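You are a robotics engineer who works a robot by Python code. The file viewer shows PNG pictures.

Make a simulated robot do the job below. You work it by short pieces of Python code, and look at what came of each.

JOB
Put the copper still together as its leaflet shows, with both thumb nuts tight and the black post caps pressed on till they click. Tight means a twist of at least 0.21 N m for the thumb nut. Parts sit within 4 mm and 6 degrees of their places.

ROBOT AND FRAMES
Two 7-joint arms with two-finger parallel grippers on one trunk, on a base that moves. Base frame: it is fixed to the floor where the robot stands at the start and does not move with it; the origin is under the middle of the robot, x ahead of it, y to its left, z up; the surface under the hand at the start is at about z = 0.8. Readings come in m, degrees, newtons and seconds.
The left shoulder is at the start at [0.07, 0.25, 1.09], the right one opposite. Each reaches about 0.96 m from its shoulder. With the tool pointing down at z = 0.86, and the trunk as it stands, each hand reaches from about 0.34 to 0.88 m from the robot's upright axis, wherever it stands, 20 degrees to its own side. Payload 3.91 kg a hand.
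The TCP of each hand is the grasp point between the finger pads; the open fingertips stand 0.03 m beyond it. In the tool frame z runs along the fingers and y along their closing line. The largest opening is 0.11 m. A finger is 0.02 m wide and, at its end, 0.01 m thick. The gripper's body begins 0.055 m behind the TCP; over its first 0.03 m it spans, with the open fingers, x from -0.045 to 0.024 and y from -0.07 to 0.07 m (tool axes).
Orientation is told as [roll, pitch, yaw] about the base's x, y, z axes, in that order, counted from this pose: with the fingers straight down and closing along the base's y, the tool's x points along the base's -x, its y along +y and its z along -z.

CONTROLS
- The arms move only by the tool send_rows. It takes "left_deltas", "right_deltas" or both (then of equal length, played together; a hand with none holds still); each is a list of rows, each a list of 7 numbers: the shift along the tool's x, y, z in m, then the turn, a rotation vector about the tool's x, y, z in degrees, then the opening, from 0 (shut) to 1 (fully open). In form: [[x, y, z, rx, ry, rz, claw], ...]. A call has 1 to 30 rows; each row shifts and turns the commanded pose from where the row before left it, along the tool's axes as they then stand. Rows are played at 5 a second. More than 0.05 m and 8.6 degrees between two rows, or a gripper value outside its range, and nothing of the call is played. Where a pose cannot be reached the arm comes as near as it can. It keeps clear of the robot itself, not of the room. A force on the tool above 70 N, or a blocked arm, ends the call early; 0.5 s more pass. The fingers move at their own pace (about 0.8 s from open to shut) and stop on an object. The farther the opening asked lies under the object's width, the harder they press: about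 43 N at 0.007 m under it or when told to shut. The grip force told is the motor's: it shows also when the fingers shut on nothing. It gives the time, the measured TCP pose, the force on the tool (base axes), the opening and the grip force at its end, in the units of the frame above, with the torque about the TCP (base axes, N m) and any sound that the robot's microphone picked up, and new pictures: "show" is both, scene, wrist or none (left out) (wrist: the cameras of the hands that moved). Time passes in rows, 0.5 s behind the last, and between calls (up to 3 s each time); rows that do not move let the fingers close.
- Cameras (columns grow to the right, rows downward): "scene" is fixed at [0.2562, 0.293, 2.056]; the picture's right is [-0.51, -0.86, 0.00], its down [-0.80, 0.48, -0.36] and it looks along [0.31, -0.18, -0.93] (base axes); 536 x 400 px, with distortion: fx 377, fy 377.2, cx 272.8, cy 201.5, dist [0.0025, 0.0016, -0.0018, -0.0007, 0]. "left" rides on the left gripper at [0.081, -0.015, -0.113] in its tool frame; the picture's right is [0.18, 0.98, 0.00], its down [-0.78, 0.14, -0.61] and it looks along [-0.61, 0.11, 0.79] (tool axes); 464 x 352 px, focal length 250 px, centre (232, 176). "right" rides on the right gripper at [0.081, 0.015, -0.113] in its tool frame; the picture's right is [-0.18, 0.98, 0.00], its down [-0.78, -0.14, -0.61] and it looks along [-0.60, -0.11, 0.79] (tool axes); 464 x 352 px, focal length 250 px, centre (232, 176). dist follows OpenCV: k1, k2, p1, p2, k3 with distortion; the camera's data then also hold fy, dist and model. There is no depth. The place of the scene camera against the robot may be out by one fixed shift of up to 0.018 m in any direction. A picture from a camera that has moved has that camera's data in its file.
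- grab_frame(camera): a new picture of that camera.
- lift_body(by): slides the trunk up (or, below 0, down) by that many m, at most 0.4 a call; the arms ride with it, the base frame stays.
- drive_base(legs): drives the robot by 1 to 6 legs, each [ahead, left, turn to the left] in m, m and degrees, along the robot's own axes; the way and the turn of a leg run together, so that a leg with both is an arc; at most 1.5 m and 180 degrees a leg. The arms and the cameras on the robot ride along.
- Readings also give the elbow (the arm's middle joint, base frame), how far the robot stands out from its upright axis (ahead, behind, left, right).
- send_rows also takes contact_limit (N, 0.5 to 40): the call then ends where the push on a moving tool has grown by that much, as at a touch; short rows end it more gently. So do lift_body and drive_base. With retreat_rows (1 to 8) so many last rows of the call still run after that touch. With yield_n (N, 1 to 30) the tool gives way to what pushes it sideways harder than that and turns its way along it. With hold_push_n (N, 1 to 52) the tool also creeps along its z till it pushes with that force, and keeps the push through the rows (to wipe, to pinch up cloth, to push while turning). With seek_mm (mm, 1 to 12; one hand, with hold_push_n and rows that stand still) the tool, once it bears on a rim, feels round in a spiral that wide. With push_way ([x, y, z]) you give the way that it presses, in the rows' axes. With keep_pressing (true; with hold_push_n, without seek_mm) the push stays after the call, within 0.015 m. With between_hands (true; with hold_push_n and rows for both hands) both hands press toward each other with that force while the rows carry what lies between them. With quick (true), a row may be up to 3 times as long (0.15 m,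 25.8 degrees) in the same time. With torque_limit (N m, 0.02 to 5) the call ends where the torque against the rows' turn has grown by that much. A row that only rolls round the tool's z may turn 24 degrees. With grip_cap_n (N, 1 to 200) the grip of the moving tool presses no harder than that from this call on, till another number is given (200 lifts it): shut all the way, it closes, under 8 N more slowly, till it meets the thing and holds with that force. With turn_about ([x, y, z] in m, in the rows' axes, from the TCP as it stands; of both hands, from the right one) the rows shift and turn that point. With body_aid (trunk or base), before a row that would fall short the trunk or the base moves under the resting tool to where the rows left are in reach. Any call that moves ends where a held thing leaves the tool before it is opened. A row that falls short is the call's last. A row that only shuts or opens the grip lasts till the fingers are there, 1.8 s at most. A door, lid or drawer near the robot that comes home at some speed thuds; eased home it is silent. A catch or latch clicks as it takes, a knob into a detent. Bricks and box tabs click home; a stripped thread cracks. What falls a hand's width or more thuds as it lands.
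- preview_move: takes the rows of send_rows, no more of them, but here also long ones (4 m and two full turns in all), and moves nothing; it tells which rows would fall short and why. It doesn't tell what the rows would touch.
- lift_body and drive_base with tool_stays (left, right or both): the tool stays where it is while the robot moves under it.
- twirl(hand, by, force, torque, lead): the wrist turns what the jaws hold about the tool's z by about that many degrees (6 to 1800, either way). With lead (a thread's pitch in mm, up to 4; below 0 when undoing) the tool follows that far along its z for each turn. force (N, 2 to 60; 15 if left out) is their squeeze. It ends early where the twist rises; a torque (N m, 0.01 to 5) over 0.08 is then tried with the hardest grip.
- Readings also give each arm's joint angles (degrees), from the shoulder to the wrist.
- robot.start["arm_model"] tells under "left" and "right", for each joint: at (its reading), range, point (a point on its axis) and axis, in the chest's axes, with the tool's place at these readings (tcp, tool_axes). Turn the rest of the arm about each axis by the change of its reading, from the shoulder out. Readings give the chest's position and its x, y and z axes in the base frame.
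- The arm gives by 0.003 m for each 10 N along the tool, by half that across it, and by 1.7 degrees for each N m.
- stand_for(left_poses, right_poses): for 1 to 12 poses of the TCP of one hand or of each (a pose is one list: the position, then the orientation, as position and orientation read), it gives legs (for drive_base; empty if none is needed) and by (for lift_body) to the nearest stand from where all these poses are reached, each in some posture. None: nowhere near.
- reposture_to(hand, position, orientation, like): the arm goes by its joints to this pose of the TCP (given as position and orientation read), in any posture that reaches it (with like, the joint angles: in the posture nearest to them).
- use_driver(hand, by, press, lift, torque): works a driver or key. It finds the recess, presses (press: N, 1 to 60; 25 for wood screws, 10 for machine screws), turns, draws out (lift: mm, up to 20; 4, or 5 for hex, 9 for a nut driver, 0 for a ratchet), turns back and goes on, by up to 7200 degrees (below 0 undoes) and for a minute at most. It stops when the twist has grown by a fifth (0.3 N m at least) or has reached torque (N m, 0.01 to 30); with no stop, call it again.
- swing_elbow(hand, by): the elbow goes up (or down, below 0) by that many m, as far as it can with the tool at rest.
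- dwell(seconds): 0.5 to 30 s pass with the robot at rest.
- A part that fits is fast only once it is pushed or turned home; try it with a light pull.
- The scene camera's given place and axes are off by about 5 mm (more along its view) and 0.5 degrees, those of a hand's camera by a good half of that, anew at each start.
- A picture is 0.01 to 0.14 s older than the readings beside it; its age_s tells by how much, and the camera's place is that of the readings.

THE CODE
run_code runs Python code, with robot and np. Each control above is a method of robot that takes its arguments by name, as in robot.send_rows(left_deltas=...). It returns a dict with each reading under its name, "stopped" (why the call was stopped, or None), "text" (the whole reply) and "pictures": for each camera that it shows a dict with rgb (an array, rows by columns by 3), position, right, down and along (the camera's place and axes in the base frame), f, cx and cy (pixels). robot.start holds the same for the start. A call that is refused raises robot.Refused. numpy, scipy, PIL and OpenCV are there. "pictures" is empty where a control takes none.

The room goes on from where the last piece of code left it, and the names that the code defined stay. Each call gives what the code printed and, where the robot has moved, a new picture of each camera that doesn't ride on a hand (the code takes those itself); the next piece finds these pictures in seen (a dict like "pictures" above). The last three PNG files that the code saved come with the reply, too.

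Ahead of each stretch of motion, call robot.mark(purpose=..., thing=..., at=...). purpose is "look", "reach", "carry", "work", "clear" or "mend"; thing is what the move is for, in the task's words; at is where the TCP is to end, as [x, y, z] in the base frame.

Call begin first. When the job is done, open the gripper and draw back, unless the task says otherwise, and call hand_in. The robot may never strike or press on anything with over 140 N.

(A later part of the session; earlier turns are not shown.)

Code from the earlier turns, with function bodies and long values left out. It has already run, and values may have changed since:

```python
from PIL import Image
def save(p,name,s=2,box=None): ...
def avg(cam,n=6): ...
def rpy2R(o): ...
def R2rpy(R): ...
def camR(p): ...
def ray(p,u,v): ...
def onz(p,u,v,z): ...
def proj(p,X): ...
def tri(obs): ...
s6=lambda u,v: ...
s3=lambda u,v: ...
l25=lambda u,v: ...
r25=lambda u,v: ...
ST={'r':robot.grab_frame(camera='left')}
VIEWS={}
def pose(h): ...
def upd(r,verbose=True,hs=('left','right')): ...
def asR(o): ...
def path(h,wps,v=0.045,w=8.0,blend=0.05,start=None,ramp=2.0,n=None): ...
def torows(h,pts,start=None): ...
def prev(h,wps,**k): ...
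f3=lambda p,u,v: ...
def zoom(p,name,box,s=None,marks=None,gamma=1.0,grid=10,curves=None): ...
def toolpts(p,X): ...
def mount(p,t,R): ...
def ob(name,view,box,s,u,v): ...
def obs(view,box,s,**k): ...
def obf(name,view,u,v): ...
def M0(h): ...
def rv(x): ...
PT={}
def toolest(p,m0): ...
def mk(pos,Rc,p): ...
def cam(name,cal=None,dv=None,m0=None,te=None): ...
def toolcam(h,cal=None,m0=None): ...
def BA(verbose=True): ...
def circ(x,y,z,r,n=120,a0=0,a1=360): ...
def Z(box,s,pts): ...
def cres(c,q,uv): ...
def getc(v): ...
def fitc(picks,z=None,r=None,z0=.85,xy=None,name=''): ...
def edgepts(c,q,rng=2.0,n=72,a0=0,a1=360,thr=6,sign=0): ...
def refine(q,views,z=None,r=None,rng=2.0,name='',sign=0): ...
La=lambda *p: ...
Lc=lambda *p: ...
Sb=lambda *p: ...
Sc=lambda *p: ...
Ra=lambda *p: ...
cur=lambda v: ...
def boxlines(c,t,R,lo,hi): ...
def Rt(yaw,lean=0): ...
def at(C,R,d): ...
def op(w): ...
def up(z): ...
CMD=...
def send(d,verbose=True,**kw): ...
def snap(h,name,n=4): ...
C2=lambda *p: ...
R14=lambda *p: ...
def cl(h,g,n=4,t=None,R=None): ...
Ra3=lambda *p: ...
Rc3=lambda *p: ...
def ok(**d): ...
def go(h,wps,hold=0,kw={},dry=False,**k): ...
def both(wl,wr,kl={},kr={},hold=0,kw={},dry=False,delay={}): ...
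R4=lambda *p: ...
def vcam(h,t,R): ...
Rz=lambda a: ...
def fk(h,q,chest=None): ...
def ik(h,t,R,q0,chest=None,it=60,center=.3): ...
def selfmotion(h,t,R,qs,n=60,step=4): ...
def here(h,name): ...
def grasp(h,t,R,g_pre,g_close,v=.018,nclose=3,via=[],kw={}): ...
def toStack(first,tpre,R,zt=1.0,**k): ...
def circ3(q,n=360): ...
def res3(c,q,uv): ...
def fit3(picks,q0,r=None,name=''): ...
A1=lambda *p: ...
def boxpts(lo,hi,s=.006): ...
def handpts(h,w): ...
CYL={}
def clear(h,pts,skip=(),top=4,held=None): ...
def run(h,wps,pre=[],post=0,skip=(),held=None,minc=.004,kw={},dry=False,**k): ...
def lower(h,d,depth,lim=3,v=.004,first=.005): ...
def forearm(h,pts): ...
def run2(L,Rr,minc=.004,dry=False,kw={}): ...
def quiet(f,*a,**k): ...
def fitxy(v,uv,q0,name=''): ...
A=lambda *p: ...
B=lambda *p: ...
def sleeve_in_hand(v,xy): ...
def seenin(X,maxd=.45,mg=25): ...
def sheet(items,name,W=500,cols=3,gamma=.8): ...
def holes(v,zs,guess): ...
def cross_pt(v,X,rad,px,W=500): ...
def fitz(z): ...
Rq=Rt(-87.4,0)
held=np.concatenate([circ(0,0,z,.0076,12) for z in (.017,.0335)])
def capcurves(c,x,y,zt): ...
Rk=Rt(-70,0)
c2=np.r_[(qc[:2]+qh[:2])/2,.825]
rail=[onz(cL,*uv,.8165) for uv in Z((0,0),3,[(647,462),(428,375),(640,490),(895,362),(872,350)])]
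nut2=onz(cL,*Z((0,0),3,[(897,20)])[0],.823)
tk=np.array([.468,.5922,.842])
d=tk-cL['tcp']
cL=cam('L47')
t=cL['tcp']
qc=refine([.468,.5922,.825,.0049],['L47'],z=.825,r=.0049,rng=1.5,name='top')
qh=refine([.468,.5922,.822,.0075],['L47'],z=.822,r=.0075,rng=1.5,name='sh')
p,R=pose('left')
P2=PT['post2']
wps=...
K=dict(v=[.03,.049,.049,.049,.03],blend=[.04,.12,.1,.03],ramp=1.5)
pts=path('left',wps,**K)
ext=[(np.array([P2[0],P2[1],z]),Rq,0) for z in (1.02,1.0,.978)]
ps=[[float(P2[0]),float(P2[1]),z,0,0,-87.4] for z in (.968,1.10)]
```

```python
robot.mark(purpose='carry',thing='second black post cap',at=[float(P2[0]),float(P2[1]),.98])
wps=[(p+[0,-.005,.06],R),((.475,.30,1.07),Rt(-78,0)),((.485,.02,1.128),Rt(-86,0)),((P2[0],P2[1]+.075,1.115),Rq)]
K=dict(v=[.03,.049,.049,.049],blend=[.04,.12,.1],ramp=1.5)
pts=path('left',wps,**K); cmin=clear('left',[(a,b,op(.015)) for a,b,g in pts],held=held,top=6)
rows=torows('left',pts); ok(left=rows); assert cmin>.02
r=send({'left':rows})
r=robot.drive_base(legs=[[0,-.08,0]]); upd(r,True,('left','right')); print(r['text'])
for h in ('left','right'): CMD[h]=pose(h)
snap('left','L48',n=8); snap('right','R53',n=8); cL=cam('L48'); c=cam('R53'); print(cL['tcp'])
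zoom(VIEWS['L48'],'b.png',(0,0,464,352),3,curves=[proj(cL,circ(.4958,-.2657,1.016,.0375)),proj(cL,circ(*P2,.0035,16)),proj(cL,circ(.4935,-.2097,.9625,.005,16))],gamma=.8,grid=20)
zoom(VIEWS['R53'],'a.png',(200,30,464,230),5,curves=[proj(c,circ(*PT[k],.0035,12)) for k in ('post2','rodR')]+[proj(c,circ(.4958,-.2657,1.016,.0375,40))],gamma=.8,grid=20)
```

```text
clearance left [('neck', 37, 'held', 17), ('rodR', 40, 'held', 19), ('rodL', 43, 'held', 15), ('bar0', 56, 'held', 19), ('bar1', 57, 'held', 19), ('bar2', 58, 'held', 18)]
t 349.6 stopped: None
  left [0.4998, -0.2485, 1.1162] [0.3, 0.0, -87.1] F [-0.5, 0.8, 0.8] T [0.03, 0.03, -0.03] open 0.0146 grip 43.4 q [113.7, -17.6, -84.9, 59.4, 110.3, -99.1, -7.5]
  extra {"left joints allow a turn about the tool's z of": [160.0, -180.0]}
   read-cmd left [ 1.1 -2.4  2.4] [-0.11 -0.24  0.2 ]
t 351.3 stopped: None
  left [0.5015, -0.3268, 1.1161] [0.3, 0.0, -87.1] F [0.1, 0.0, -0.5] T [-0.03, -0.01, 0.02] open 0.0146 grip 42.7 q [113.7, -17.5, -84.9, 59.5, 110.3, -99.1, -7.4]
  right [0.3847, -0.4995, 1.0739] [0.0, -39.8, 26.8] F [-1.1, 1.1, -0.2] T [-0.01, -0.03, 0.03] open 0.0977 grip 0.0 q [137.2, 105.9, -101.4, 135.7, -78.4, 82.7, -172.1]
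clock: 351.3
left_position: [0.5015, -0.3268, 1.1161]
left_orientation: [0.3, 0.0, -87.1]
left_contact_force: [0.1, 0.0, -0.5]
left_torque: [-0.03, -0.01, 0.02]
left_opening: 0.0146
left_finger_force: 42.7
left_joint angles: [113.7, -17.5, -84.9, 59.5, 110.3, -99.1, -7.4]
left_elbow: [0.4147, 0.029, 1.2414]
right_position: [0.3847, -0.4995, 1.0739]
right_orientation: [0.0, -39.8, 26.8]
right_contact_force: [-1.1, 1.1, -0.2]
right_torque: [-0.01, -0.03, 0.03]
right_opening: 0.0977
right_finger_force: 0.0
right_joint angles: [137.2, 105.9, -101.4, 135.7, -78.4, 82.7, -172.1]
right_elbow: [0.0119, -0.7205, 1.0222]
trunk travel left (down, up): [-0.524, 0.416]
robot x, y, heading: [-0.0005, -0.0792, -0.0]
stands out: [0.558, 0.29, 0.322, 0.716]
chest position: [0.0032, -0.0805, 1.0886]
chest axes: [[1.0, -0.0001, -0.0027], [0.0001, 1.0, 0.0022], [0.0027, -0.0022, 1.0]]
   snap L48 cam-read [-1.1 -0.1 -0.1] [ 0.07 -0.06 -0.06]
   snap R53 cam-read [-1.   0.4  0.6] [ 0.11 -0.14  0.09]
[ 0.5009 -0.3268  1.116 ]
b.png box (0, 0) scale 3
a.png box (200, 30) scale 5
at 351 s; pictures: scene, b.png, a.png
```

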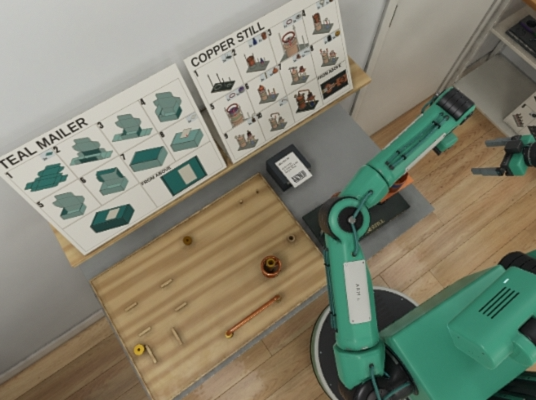

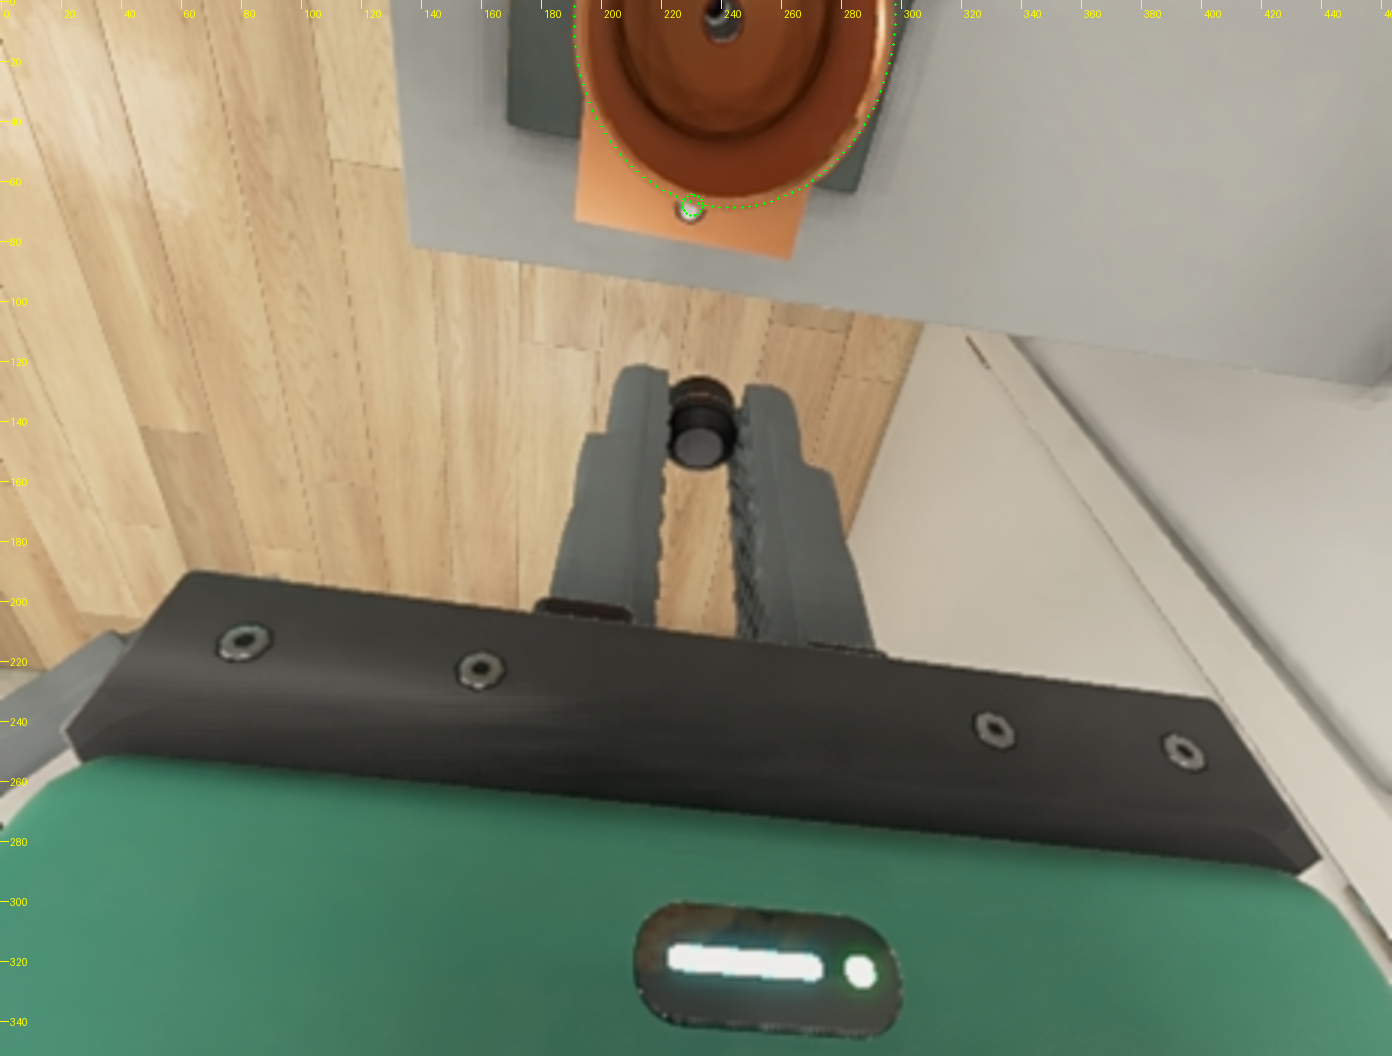

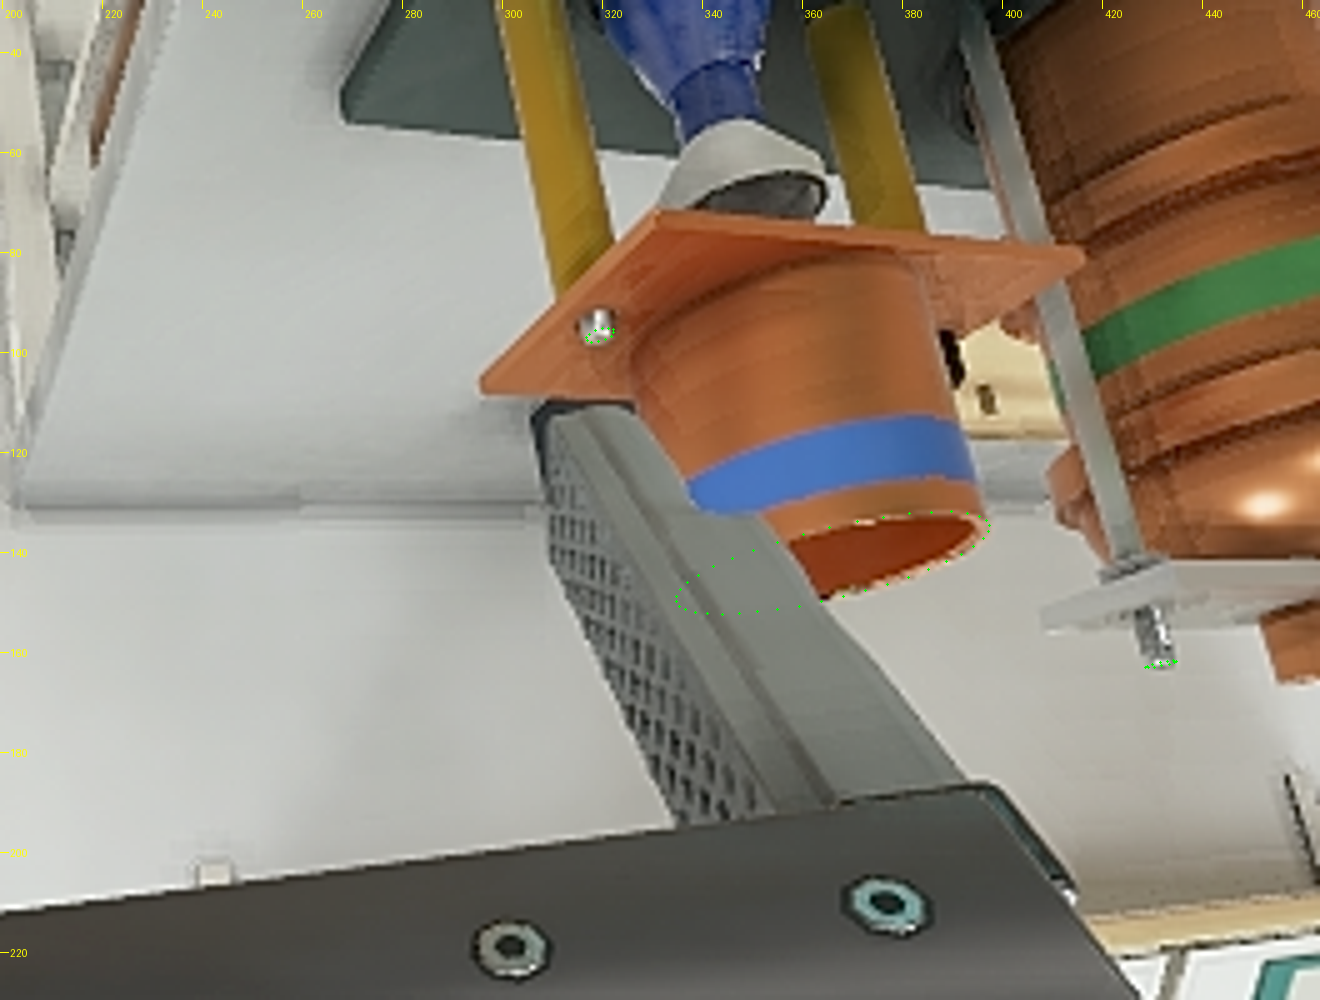

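```python
qr=refine([.4958,-.2662,1.016,.0375],[('L48',150,390)],z=1.016,r=.0375,rng=2,name='rim')
qp=refine([*onz(cL,229.8,68.7,.95)[:2],.95,.0035],['L48'],z=.95,r=.0035,rng=1.2,name='post')
qo=refine([*onz(cL,229.8,68.7,.9457)[:2],.9457,.0058],[('L48',150,390)],z=.9457,r=.0058,rng=1.2,name='hole')
t=cL['tcp']; zt=t[2]-.0171
qc=refine([t[0],t[1],zt,.0049],['L48'],z=zt,r=.0049,rng=1.2,name='top'); qh=refine([t[0],t[1],zt-.003,.0075],['L48'],z=zt-.003,r=.0075,rng=1.2,name='sh')
print(cL['R'].T@(qc[:3]-t),cL['R'].T@(qh[:3]-t))
zoom(VIEWS['L48'],'b.png',(185,0,305,160),7,curves=[proj(cL,circ(*qr)),proj(cL,circ(*qp,12))]+capcurves(cL,*qh[:2],zt),gamma=.8,grid=20)
zoom(VIEWS['L48'],'a.png',(215,55,245,85),30,curves=[proj(cL,circ(*qr,600)),proj(cL,circ(*qp,24)),proj(cL,circ(*qo,24))],gamma=.9,grid=5)
```

```text
rim [ 0.4957 -0.2668  1.016   0.0375] med 0.14 44
post [ 0.4981 -0.3227  0.95    0.0035] med 0.25 45
hole [ 0.4983 -0.3237  0.9457  0.0058] med 0.11 39
top [ 0.5009 -0.327   1.0989  0.0049] med 0.28 62
sh [ 0.5013 -0.3265  1.0959  0.0075] med 0.21 51
[-0.0002 -0.0001  0.0171] [0.0002 0.0002 0.0201]
b.png box (185, 0) scale 7
a.png box (215, 55) scale 30
at 351 s; pictures: b.png, a.png
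```

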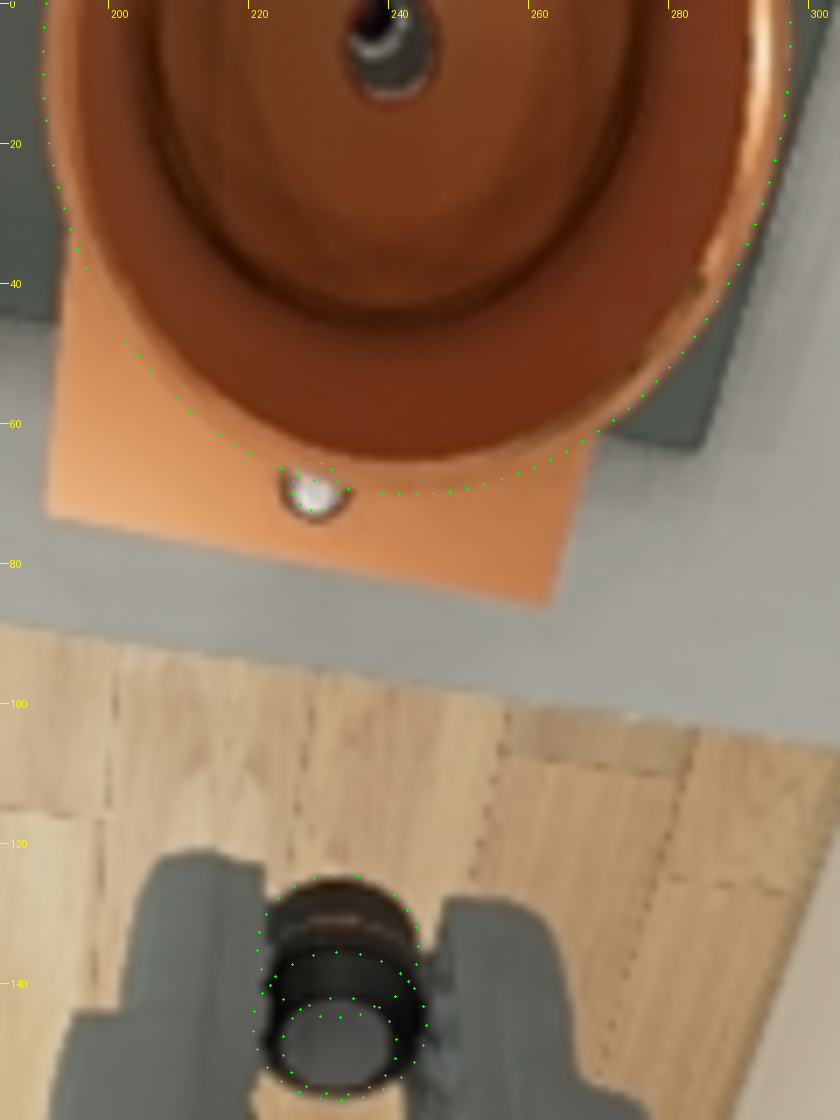

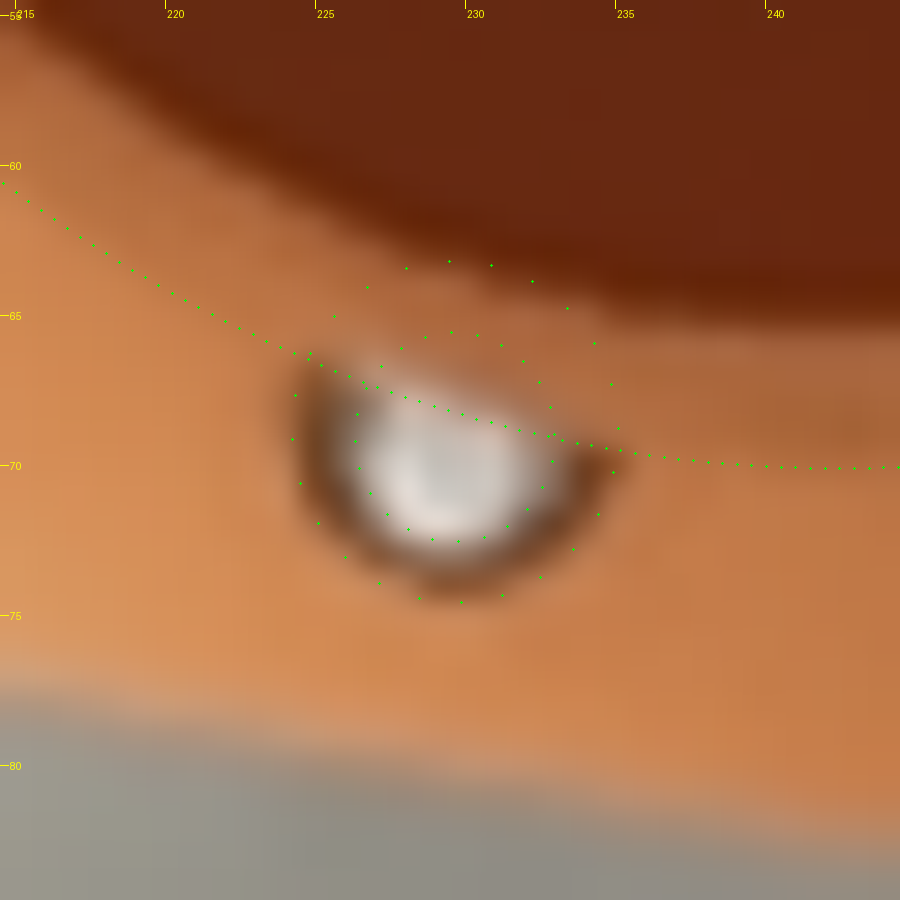

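```python
CAPT=np.array([.0001,0,.0171]); p,R=pose('left')
wps=[((.4984,-.3245,1.03),Rq),((.4984,-.3222,1.005),Rq),((.4984,-.3222,.9905),Rq)]
r=go('left',wps,v=[.025,.014,.008],blend=.008)
snap('left','L49',n=8); snap('right','R54',n=8); cL=cam('L49'); c=cam('R54'); t=cL['tcp']; cp=t+cL['R']@CAPT; print(t,cp)
qr=refine([.4957,-.2662,1.016,.0375],['L49'],z=1.016,r=.0375,rng=3,name='rim')
zoom(VIEWS['L49'],'b.png',(100,0,400,230),4,curves=[proj(cL,circ(*qr))]+capcurves(cL,*cp),gamma=.8,grid=20)
zoom(VIEWS['R54'],'a.png',(285,70,355,135),14,curves=[proj(c,circ(*P2,.0035,12))]+capcurves(c,*cp),gamma=.8,grid=10)
print('post est',qr[:2]+[.0025,-.0563],'err mm',(qr[:2]+[.0025,-.0563]-cp[:2])*1e3)
```

```text
t 353.6 stopped: None
  left [0.4974, -0.3213, 0.9898] [0.1, 0.2, -87.6] F [-0.3, -0.4, 0.6] T [-0.01, 0.0, 0.0] open 0.0146 grip 42.9 q [103.7, -15.1, -91.8, 69.9, 103.9, -89.6, -2.9]
  extra {"left joints allow a turn about the tool's z of": [170.0, -180.0]}
   read-cmd left [-1.   0.9 -0.7] [ 0.2  -0.09 -0.2 ]
   snap L49 cam-read [ 0.1 -0.7  0.1] [-0.03 -0.11 -0.03]
   snap R54 cam-read [-0.2 -0.1 -0.1] [ 0.13 -0.14  0.08]
[ 0.4975 -0.3216  0.9899] [ 0.4975 -0.3215  0.9728]
rim [ 0.4955 -0.265   1.016   0.0375] med 0.44 27
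b.png box (100, 0) scale 4
a.png box (285, 70) scale 14
post est [ 0.498  -0.3213] err mm [0.5104 0.1881]
at 354 s; pictures: scene, b.png, a.png
```

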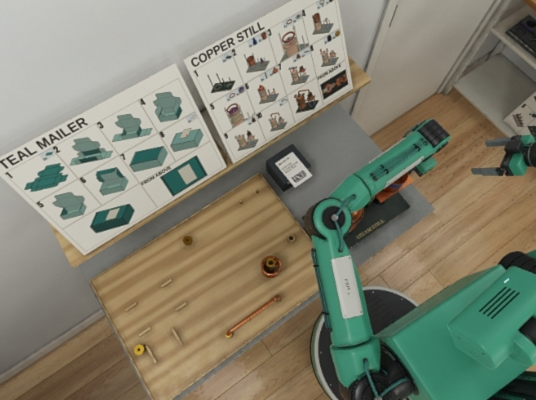

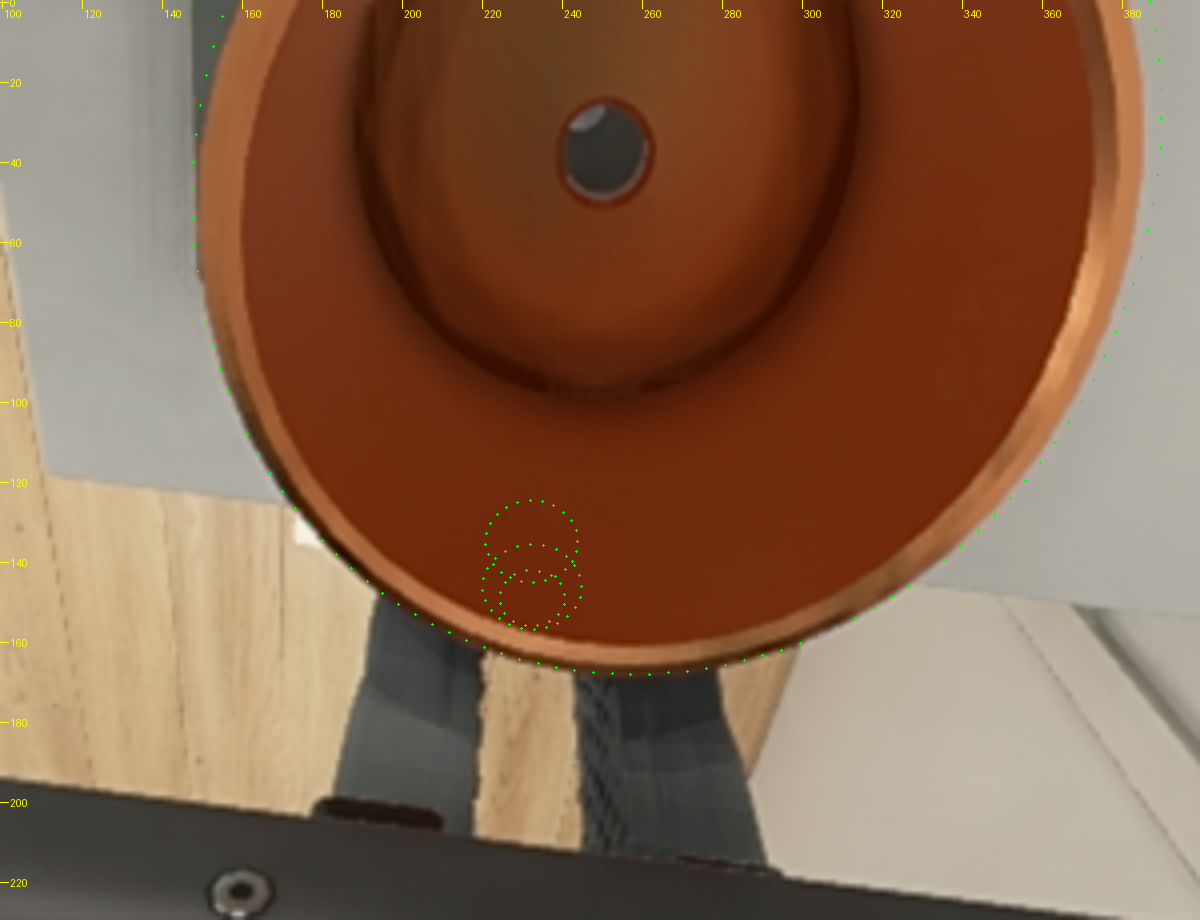

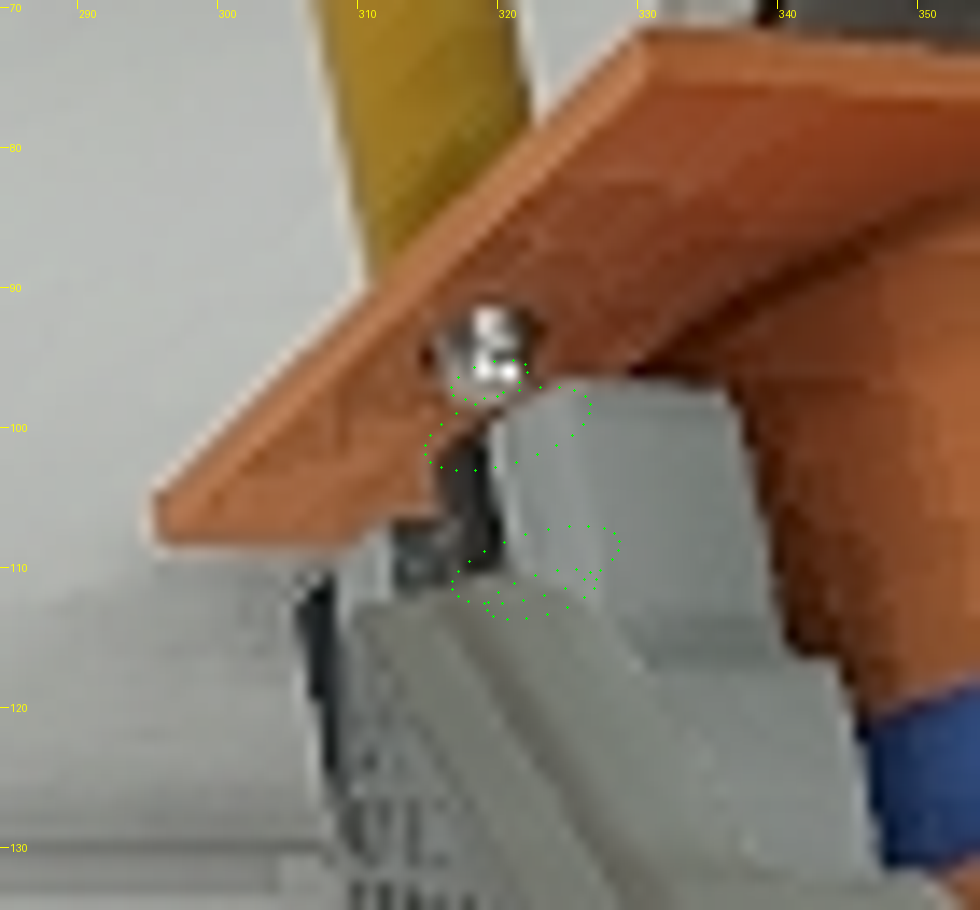

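```python
for v in ('L48','L49'):
    a=refine([.4955,-.266,1.0145,.0345],[v],r=.0345,rng=3,name=v+' inner'); 
for z in (1.0135,1.015):
    for v in ('L48','L49'):
        a=refine([.4955,-.2658 if v=='L49' else -.2666,z,.0343],[v],z=z,rng=2,name=v+' inner z'); 
ho=refine([*onz(cL,250.8,37.5,.948)[:2],.948,.0068],['L49'],z=.948,rng=1.5,name='floor hole 49')
c8=cam('L48'); ho8=refine([*onz(c8,240,5.5,.948)[:2],.948,.0068],['L48'],z=.948,rng=1.5,name='floor hole 48')
zoom(VIEWS['L49'],'b.png',(140,0,400,180),5,curves=[proj(cL,circ(*a)),proj(cL,circ(*ho,20))],gamma=.8,grid=20)
```

```text
L48 inner [ 0.4958 -0.2671  1.0136  0.0345] med 0.12 30
L49 inner [ 0.4957 -0.2663  1.0134  0.0345] med 0.11 50
L48 inner z [ 0.4958 -0.2671  1.0135  0.0345] med 0.1 29
L49 inner z [ 0.4956 -0.2663  1.0135  0.0345] med 0.11 50
L48 inner z [ 0.4957 -0.2669  1.015   0.0343] med 0.1 29
L49 inner z [ 0.4953 -0.2659  1.015   0.0339] med 0.1 50
floor hole 49 [ 0.4951 -0.266   0.948   0.0067] med 0.11 34
floor hole 48 [ 0.4956 -0.2667  0.948   0.0064] med 0.24 35
b.png box (140, 0) scale 5
at 354 s; pictures: b.png
```

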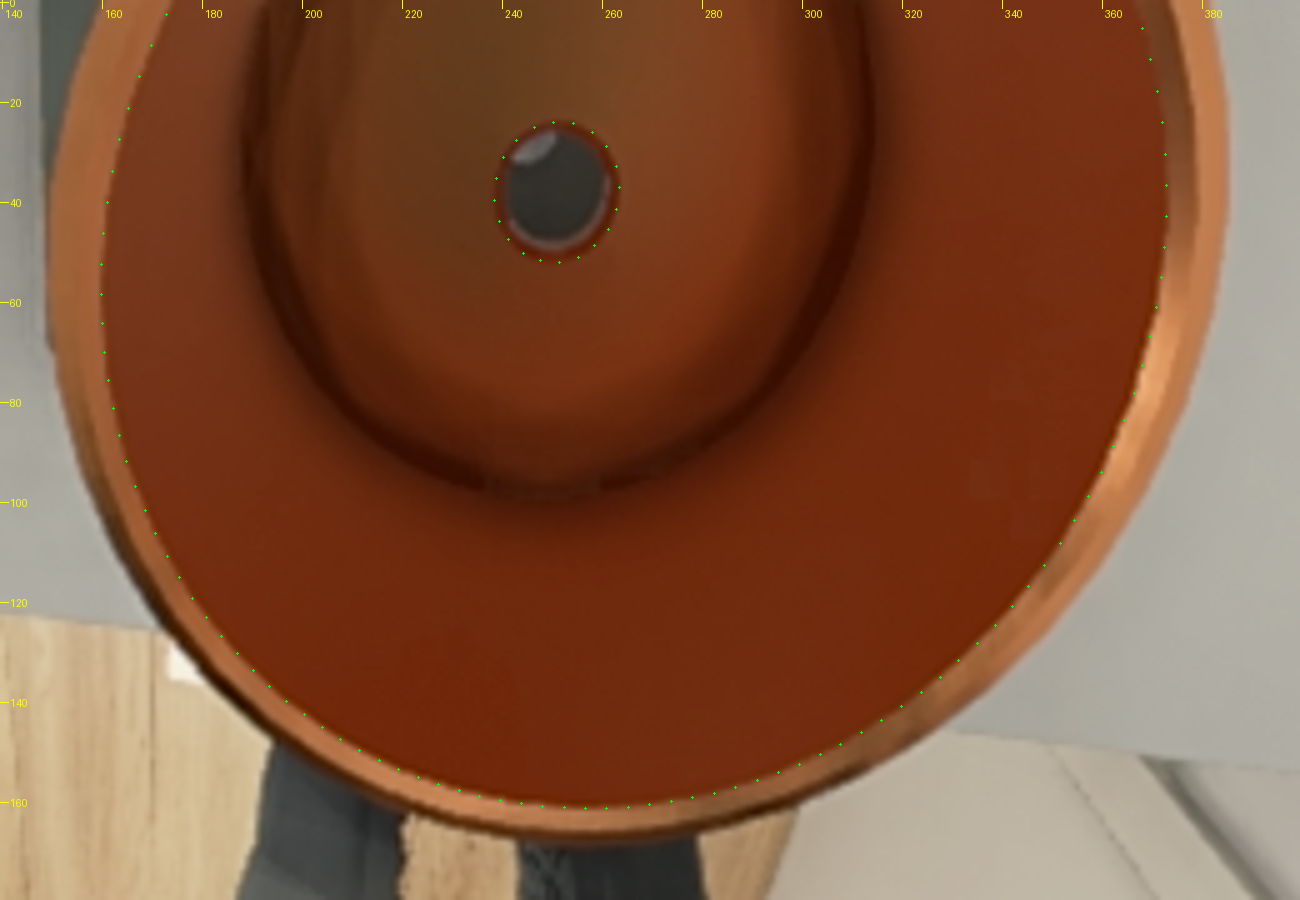

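```python
robot.mark(purpose='work',thing='second black post cap',at=[.498,-.3222,.979])
p,R=pose('left'); CMD['left']=(p,R)
rows=torows('left',[(p+[.0006,-.0008,-z],R,0) for z in np.arange(.002,.0201,.002)]); ok(left=rows)
r=send({'left':rows},contact_limit=25); print((pose('left')[0]-p)*1e3)
snap('left','L50',n=4); snap('right','R55',n=8); cL=cam('L50'); c=cam('R55'); t=cL['tcp']; cp=t+cL['R']@CAPT; print(t,cp)
zoom(VIEWS['R55'],'a.png',(285,70,355,135),14,curves=capcurves(c,*cp),gamma=.8,grid=10)
```

```text
t 355.9 stopped: None
  left [0.498, -0.3214, 0.9794] [0.3, -0.1, -87.6] F [0.1, -2.3, 17.6] T [-0.02, 0.02, -0.01] open 0.0146 grip 43.1 q [102.5, -15.2, -92.2, 69.8, 102.9, -88.8, -2.9]
  extra {"left joints allow a turn about the tool's z of": [170.0, -180.0], 'heard': 'snap'}
   read-cmd left [0.  0.7 9.6] [-0.29 -0.21 -0.  ]
[  0.6  -0.1 -10.4]
   snap L50 cam-read [-1.2  0.4  0.4] [ 0.02  0.08 -0.05]
   snap R55 cam-read [-0.4 -0.5  0.7] [-0.06  0.1  -0.03]
[ 0.4973 -0.3212  0.9796] [ 0.4974 -0.3211  0.9625]
a.png box (285, 70) scale 14
at 356 s; pictures: scene, a.png
```

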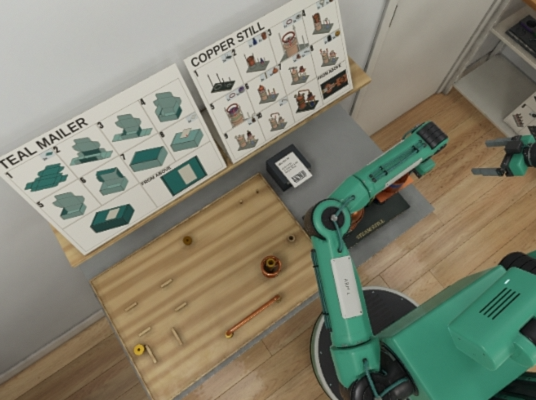

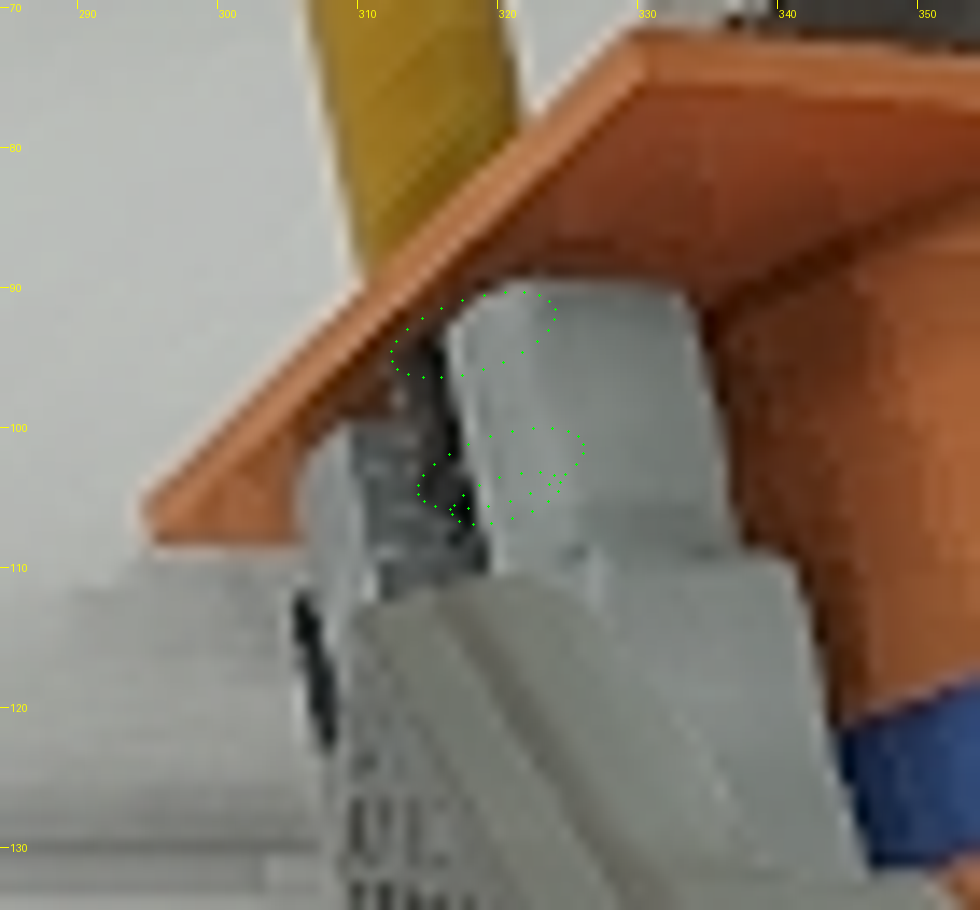

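```python
p,R=pose('left')
rows=[[0,0,-.003,0,0,0,0]]*3+[[0,0,0,0,0,0,0]]*3
r=send({'left':rows}); print((pose('left')[0]-p)*1e3)
X=PT['nut1']-[0,0,.004]
t,e=tri([cross_pt(v,X,.03,px) for v,px in (('L2',(239,271)),('L33',(263,281)),('L3',(243,262)),('L32',(254,277)),('L1',(241,269)))]); print(t,e)
qn=refine([*t,.004],['L2','L33','L3','L32','L1'],rng=1.2,name='nut hole')
# polygon corners
cs=[onz(*cross_pt('L2',X,.03,px),qn[2]) for px in ((100,198),(142,152),(222,157),(320,208),(372,298),(350,360),(310,377),(108,245))]
print([(round(np.linalg.norm((x-qn[:3])[:2]),4),round(np.degrees(np.arctan2(*(x-qn[:3])[1::-1]))%30,1)) for x in cs])
c=cam('L33'); u=proj(c,[X])[0]; zoom(VIEWS['L33'],'b.png',(u[0]-35,u[1]-30,u[0]+35,u[1]+30),14,curves=[proj(c,circ(*qn)),proj(c,circ(*qn[:3],.0155,48)),proj(c,circ(*qn[:2],qn[2]-.01,.0155,48))],gamma=.7)
q=ST['r']['left_joint angles']; pp,Q,Ps,As=fk('left',q); print([(Q.T@(x-pp)).round(3) for x in Ps[4:]],[(Q.T@x).round(2) for x in As[4:]])
```

```text
t 357.1 stopped: None
  left [0.498, -0.3214, 0.9794] [0.3, 0.2, -87.6] F [3.1, 1.6, 0.6] T [-0.03, -0.05, -0.04] open 0.0146 grip 42.6 q [103.5, -15.3, -92.9, 70.0, 103.9, -88.5, -2.9]
  extra {'left_mean force': [1.41, 0.34, 0.51], 'right_mean force': [-0.12, -0.15, 0.32], "left joints allow a turn about the tool's z of": [170.0, -180.0]}
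   read-cmd left [0.  0.7 0.6] [ 0.01 -0.2  -0.  ]
[0. 0. 0.]
[0.6985 0.3882 0.8234] [array([ 0.1, -0.1]), array([-0.3, -0.6]), array([-0.4,  1.1]), array([ 0.7, -0.3]), array([ 0.1, -0. ])]
nut hole [0.6984 0.3883 0.8238 0.0041] med 0.27 334
[(np.float64(0.0147), np.float64(2.6)), (np.float64(0.015), np.float64(24.4)), (np.float64(0.0151), np.float64(20.2)), (np.float64(0.016), np.float64(12.0)), (np.float64(0.0152), np.float64(28.9)), (np.float64(0.0146), np.float64(15.4)), (np.float64(0.0148), np.float64(18.2)), (np.float64(0.0144), np.float64(27.8))]
b.png box (339, 84) scale 14
[array([ 0.251, -0.013, -0.197]), array([-0.  , -0.  , -0.19]), array([-0.   ,  0.   , -0.135])] [array([ 1.  , -0.05, -0.03]), array([-0.05, -1.  , -0.  ]), array([ 0.,  0., -1.])]
at 357 s; pictures: scene, b.png
```

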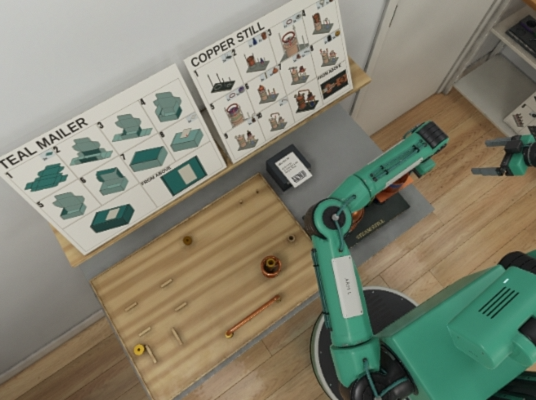

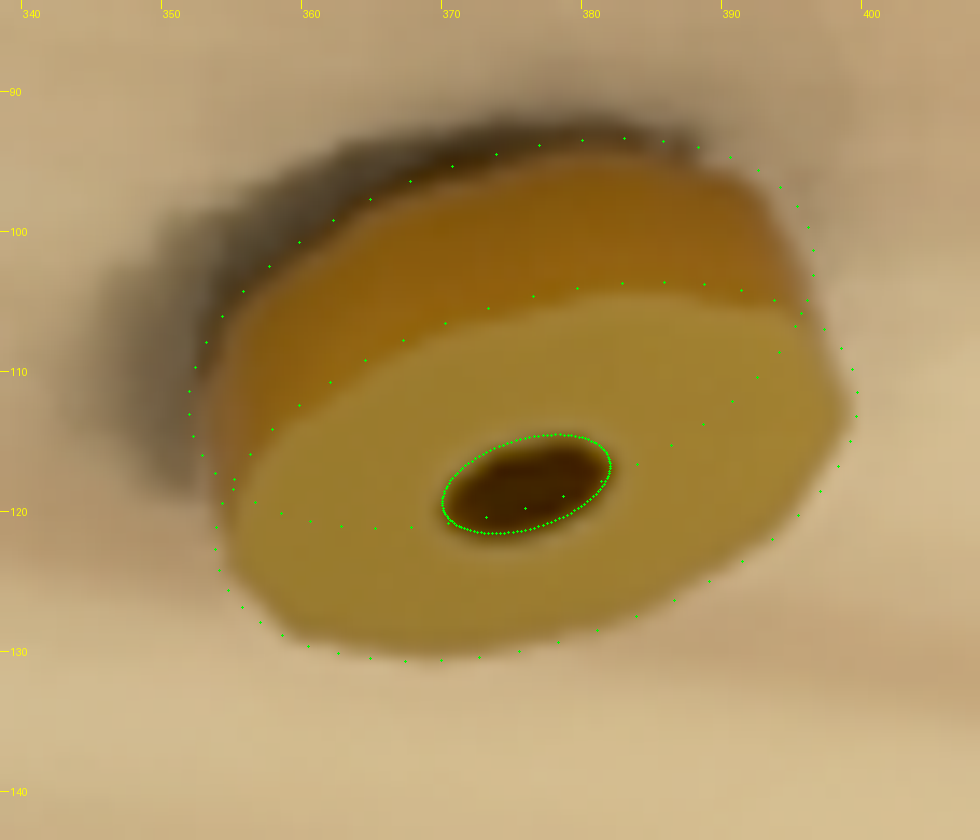

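```python
p,R=pose('left')
rows=[[0,0,-.0016,0,0,0,0]]+[[0,0,0,0,0,0,0]]*3
r=send({'left':rows}); print((pose('left')[0]-p)*1e3)
# polygon phase of nut 1 from its outline in three views
def poly(x,y,z,r,ph,n=12,m=6):
    a=np.radians(ph)+np.arange(n+1)*2*np.pi/n; V=np.stack([x+r*np.cos(a),y+r*np.sin(a),np.full(n+1,z)],1)
    return np.concatenate([np.linspace(V[i],V[i+1],m,endpoint=False) for i in range(n)])
from scipy.ndimage import map_coordinates
def topview(v,x,y,z,h=.022,W=440):
    g=np.linspace(-h,h,W); Xg,Yg=np.meshgrid(g,g); P=np.stack([x-Yg.ravel(),y-Xg.ravel(),np.full(W*W,z)],1); uv=proj(cam(v),P); a=VIEWS[v]['rgb'].astype(float)
    return np.stack([map_coordinates(a[...,k],[uv[:,1],uv[:,0]],order=3).reshape(W,W) for k in range(3)],2).clip(0,255).astype(np.uint8)
Image.fromarray(np.concatenate([topview(v,*qn[:3]) for v in ('L2','L3','L33')],1)).save('a.png')
```

```text
t 358.0 stopped: None
  left [0.498, -0.3215, 0.9795] [0.2, 0.3, -87.6] F [0.2, 1.9, -2.6] T [0.04, 0.03, 0.01] open 0.0146 grip 42.8 q [103.4, -15.4, -92.9, 69.8, 104.0, -88.6, -3.0]
  extra {'left_mean force': [-0.07, 2.22, -2.93], 'right_mean force': [0.14, -0.14, -0.34], "left joints allow a turn about the tool's z of": [170.0, -180.0]}
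   read-cmd left [ 0.   0.6 -0.9] [ 0.1 -0.1 -0. ]
[ 0.  -0.1  0.1]
at 358 s; pictures: scene, a.png
```

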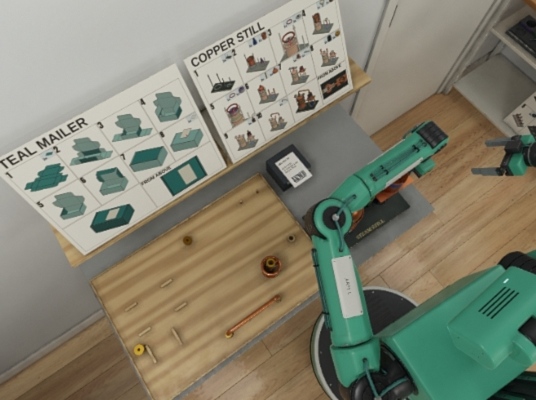

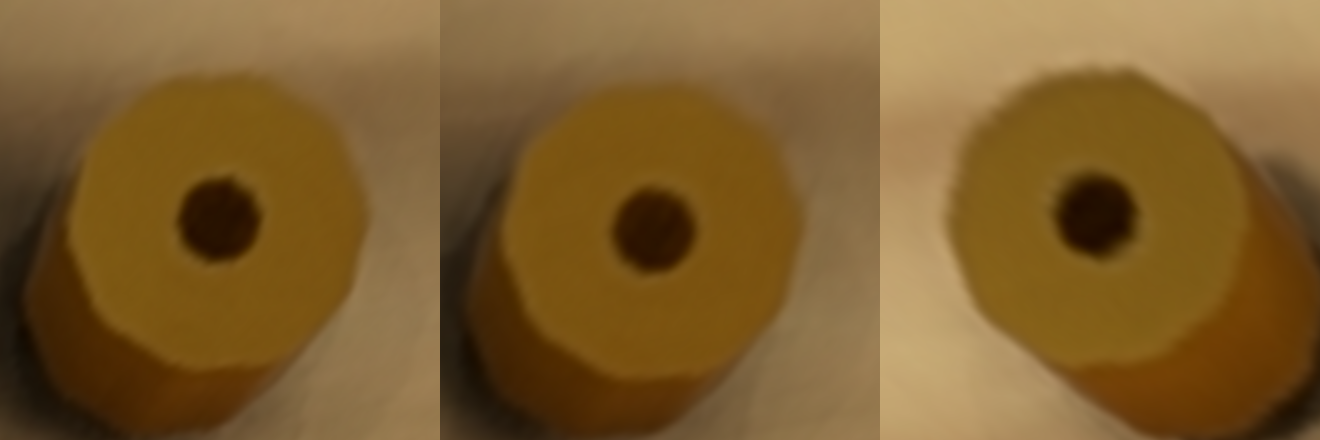

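```python
CYL['capB']=(.4985,-.3214,.0075,.945,.963); PT['nut1']=qn[:3].copy()
p,R=pose('left'); Rn=Rt(21.5,0); tn=np.array([qn[0],qn[1],.8445])
wps=[(p+[0,-.002,.06],R,op(.03)),(p+[0,0,.135],R,op(.034)),((.505,-.02,1.135),Rt(-50,0),op(.05)),((.56,.27,1.03),Rt(5,0),op(.052)),((.625,.36,.872),Rn,op(.052)),((tn[0],tn[1],.869),Rn,op(.052)),((tn[0],tn[1],.857),Rn,op(.052))]
K=dict(v=[.03,.04,.049,.049,.045,.03,.012],blend=[.01,.035,.1,.08,.03,.006],start=(p,R,op(.03)),ramp=1.5)
pts=path('left',wps,**K); cmin=clear('left',pts,skip=('capB','plate','post2','sl2'),top=6); forearm('left',pts)
rows=[[0,0,0,0,0,0,op(.03)]]*2+torows('left',pts); print(len(rows)); ok(left=rows)
for a,b,g in pts[-9:]: print(a.round(3))
```

```text
clearance left [('cond', 10, 'fing', 0), ('shelf', 15, 'wrist', 21), ('rodL', 41, 'fing', 11), ('neck', 44, 'fing', 10), ('bar6', 50, 'fing', 12), ('rodR', 50, 'fing', 7)]
forearm left 79 ('neck', 0) end q [  96.   50. -108.   66.   99.  -79.   36.] elbow [0.34 0.46 1.11]
28
[0.568 0.273 1.009]
[0.582 0.3   0.977]
[0.597 0.321 0.941]
[0.611 0.341 0.905]
[0.633 0.361 0.876]
[0.659 0.373 0.871]
[0.686 0.384 0.869]
[0.698 0.388 0.861]
[0.698 0.388 0.857]
at 358 s; pictures: scene
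```

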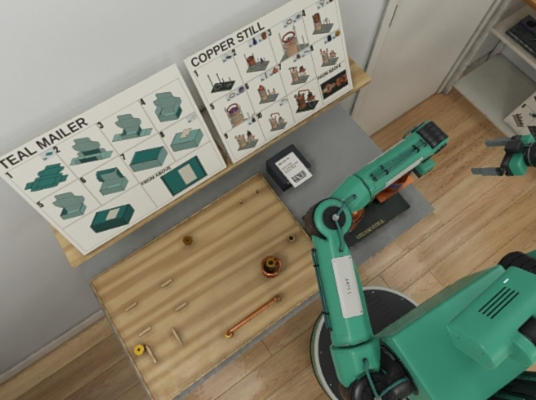

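```python
wps=[(p+[0,-.002,.06],R,op(.03)),(p+[0,0,.135],R,op(.034)),((.505,-.02,1.135),Rt(-50,0),op(.05)),((.555,.27,1.02),Rt(5,0),op(.052)),((.61,.355,.866),Rn,op(.052)),((tn[0],tn[1],.865),Rn,op(.052)),((tn[0],tn[1],.855),Rn,op(.052))]
K=dict(v=[.03,.04,.049,.049,.045,.025,.008],blend=[.01,.035,.1,.08,.03,.005],start=(p,R,op(.03)),ramp=1.5)
pts=path('left',wps,**K); cmin=clear('left',pts,skip=('capB','plate','post2','sl2'),top=6)
rows=[[0,0,0,0,0,0,op(.03)]]*2+torows('left',pts); print(len(rows)); ok(left=rows); assert len(rows)<=30
robot.mark(purpose='reach',thing='thumb nut',at=tn.tolist())
r=send({'left':rows})
snap('left','L51',n=6); snap('right','R56',n=8); cL=cam('L51'); c=cam('R56'); print(cL['tcp'])
zoom(VIEWS['L51'],'b.png',(140,50,330,220),6,curves=[proj(cL,circ(*qn,24)),proj(cL,poly(*qn[:3],.015,93.5,10))],gamma=.8,grid=20)
zoom(VIEWS['R56'],'a.png',(280,30,464,180),8,curves=capcurves(c,.4985,-.3214,.9625),gamma=.8,grid=20)
```

```text
clearance left [('cond', 10, 'fing', 0), ('shelf', 23, 'wrist', 22), ('rodL', 39, 'fing', 11), ('neck', 44, 'fing', 10), ('bar6', 47, 'fing', 12), ('rodR', 51, 'fing', 7)]
29
t 365.2 stopped: None
  left [0.6945, 0.386, 0.8531] [-0.4, 0.3, 21.6] F [-0.4, -0.7, 0.0] T [0.02, 0.02, 0.03] open 0.0525 grip 0.0 q [94.0, 51.1, -104.1, 68.0, 97.0, -80.7, 37.6]
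  extra {"left joints allow a turn about the tool's z of": [210.0, -130.0]}
   read-cmd left [-3.7 -1.4 -1.2] [-0.38  0.04  0.1 ]
   snap L51 cam-read [2.2 1.9 0.2] [ 0.01 -0.   -0.01]
   snap R56 cam-read [ 0.4 -0.8  0.5] [ 0.05 -0.03  0.08]
[0.6956 0.3869 0.8532]
b.png box (140, 50) scale 6
a.png box (280, 30) scale 8
at 365 s; pictures: scene, b.png, a.png
```

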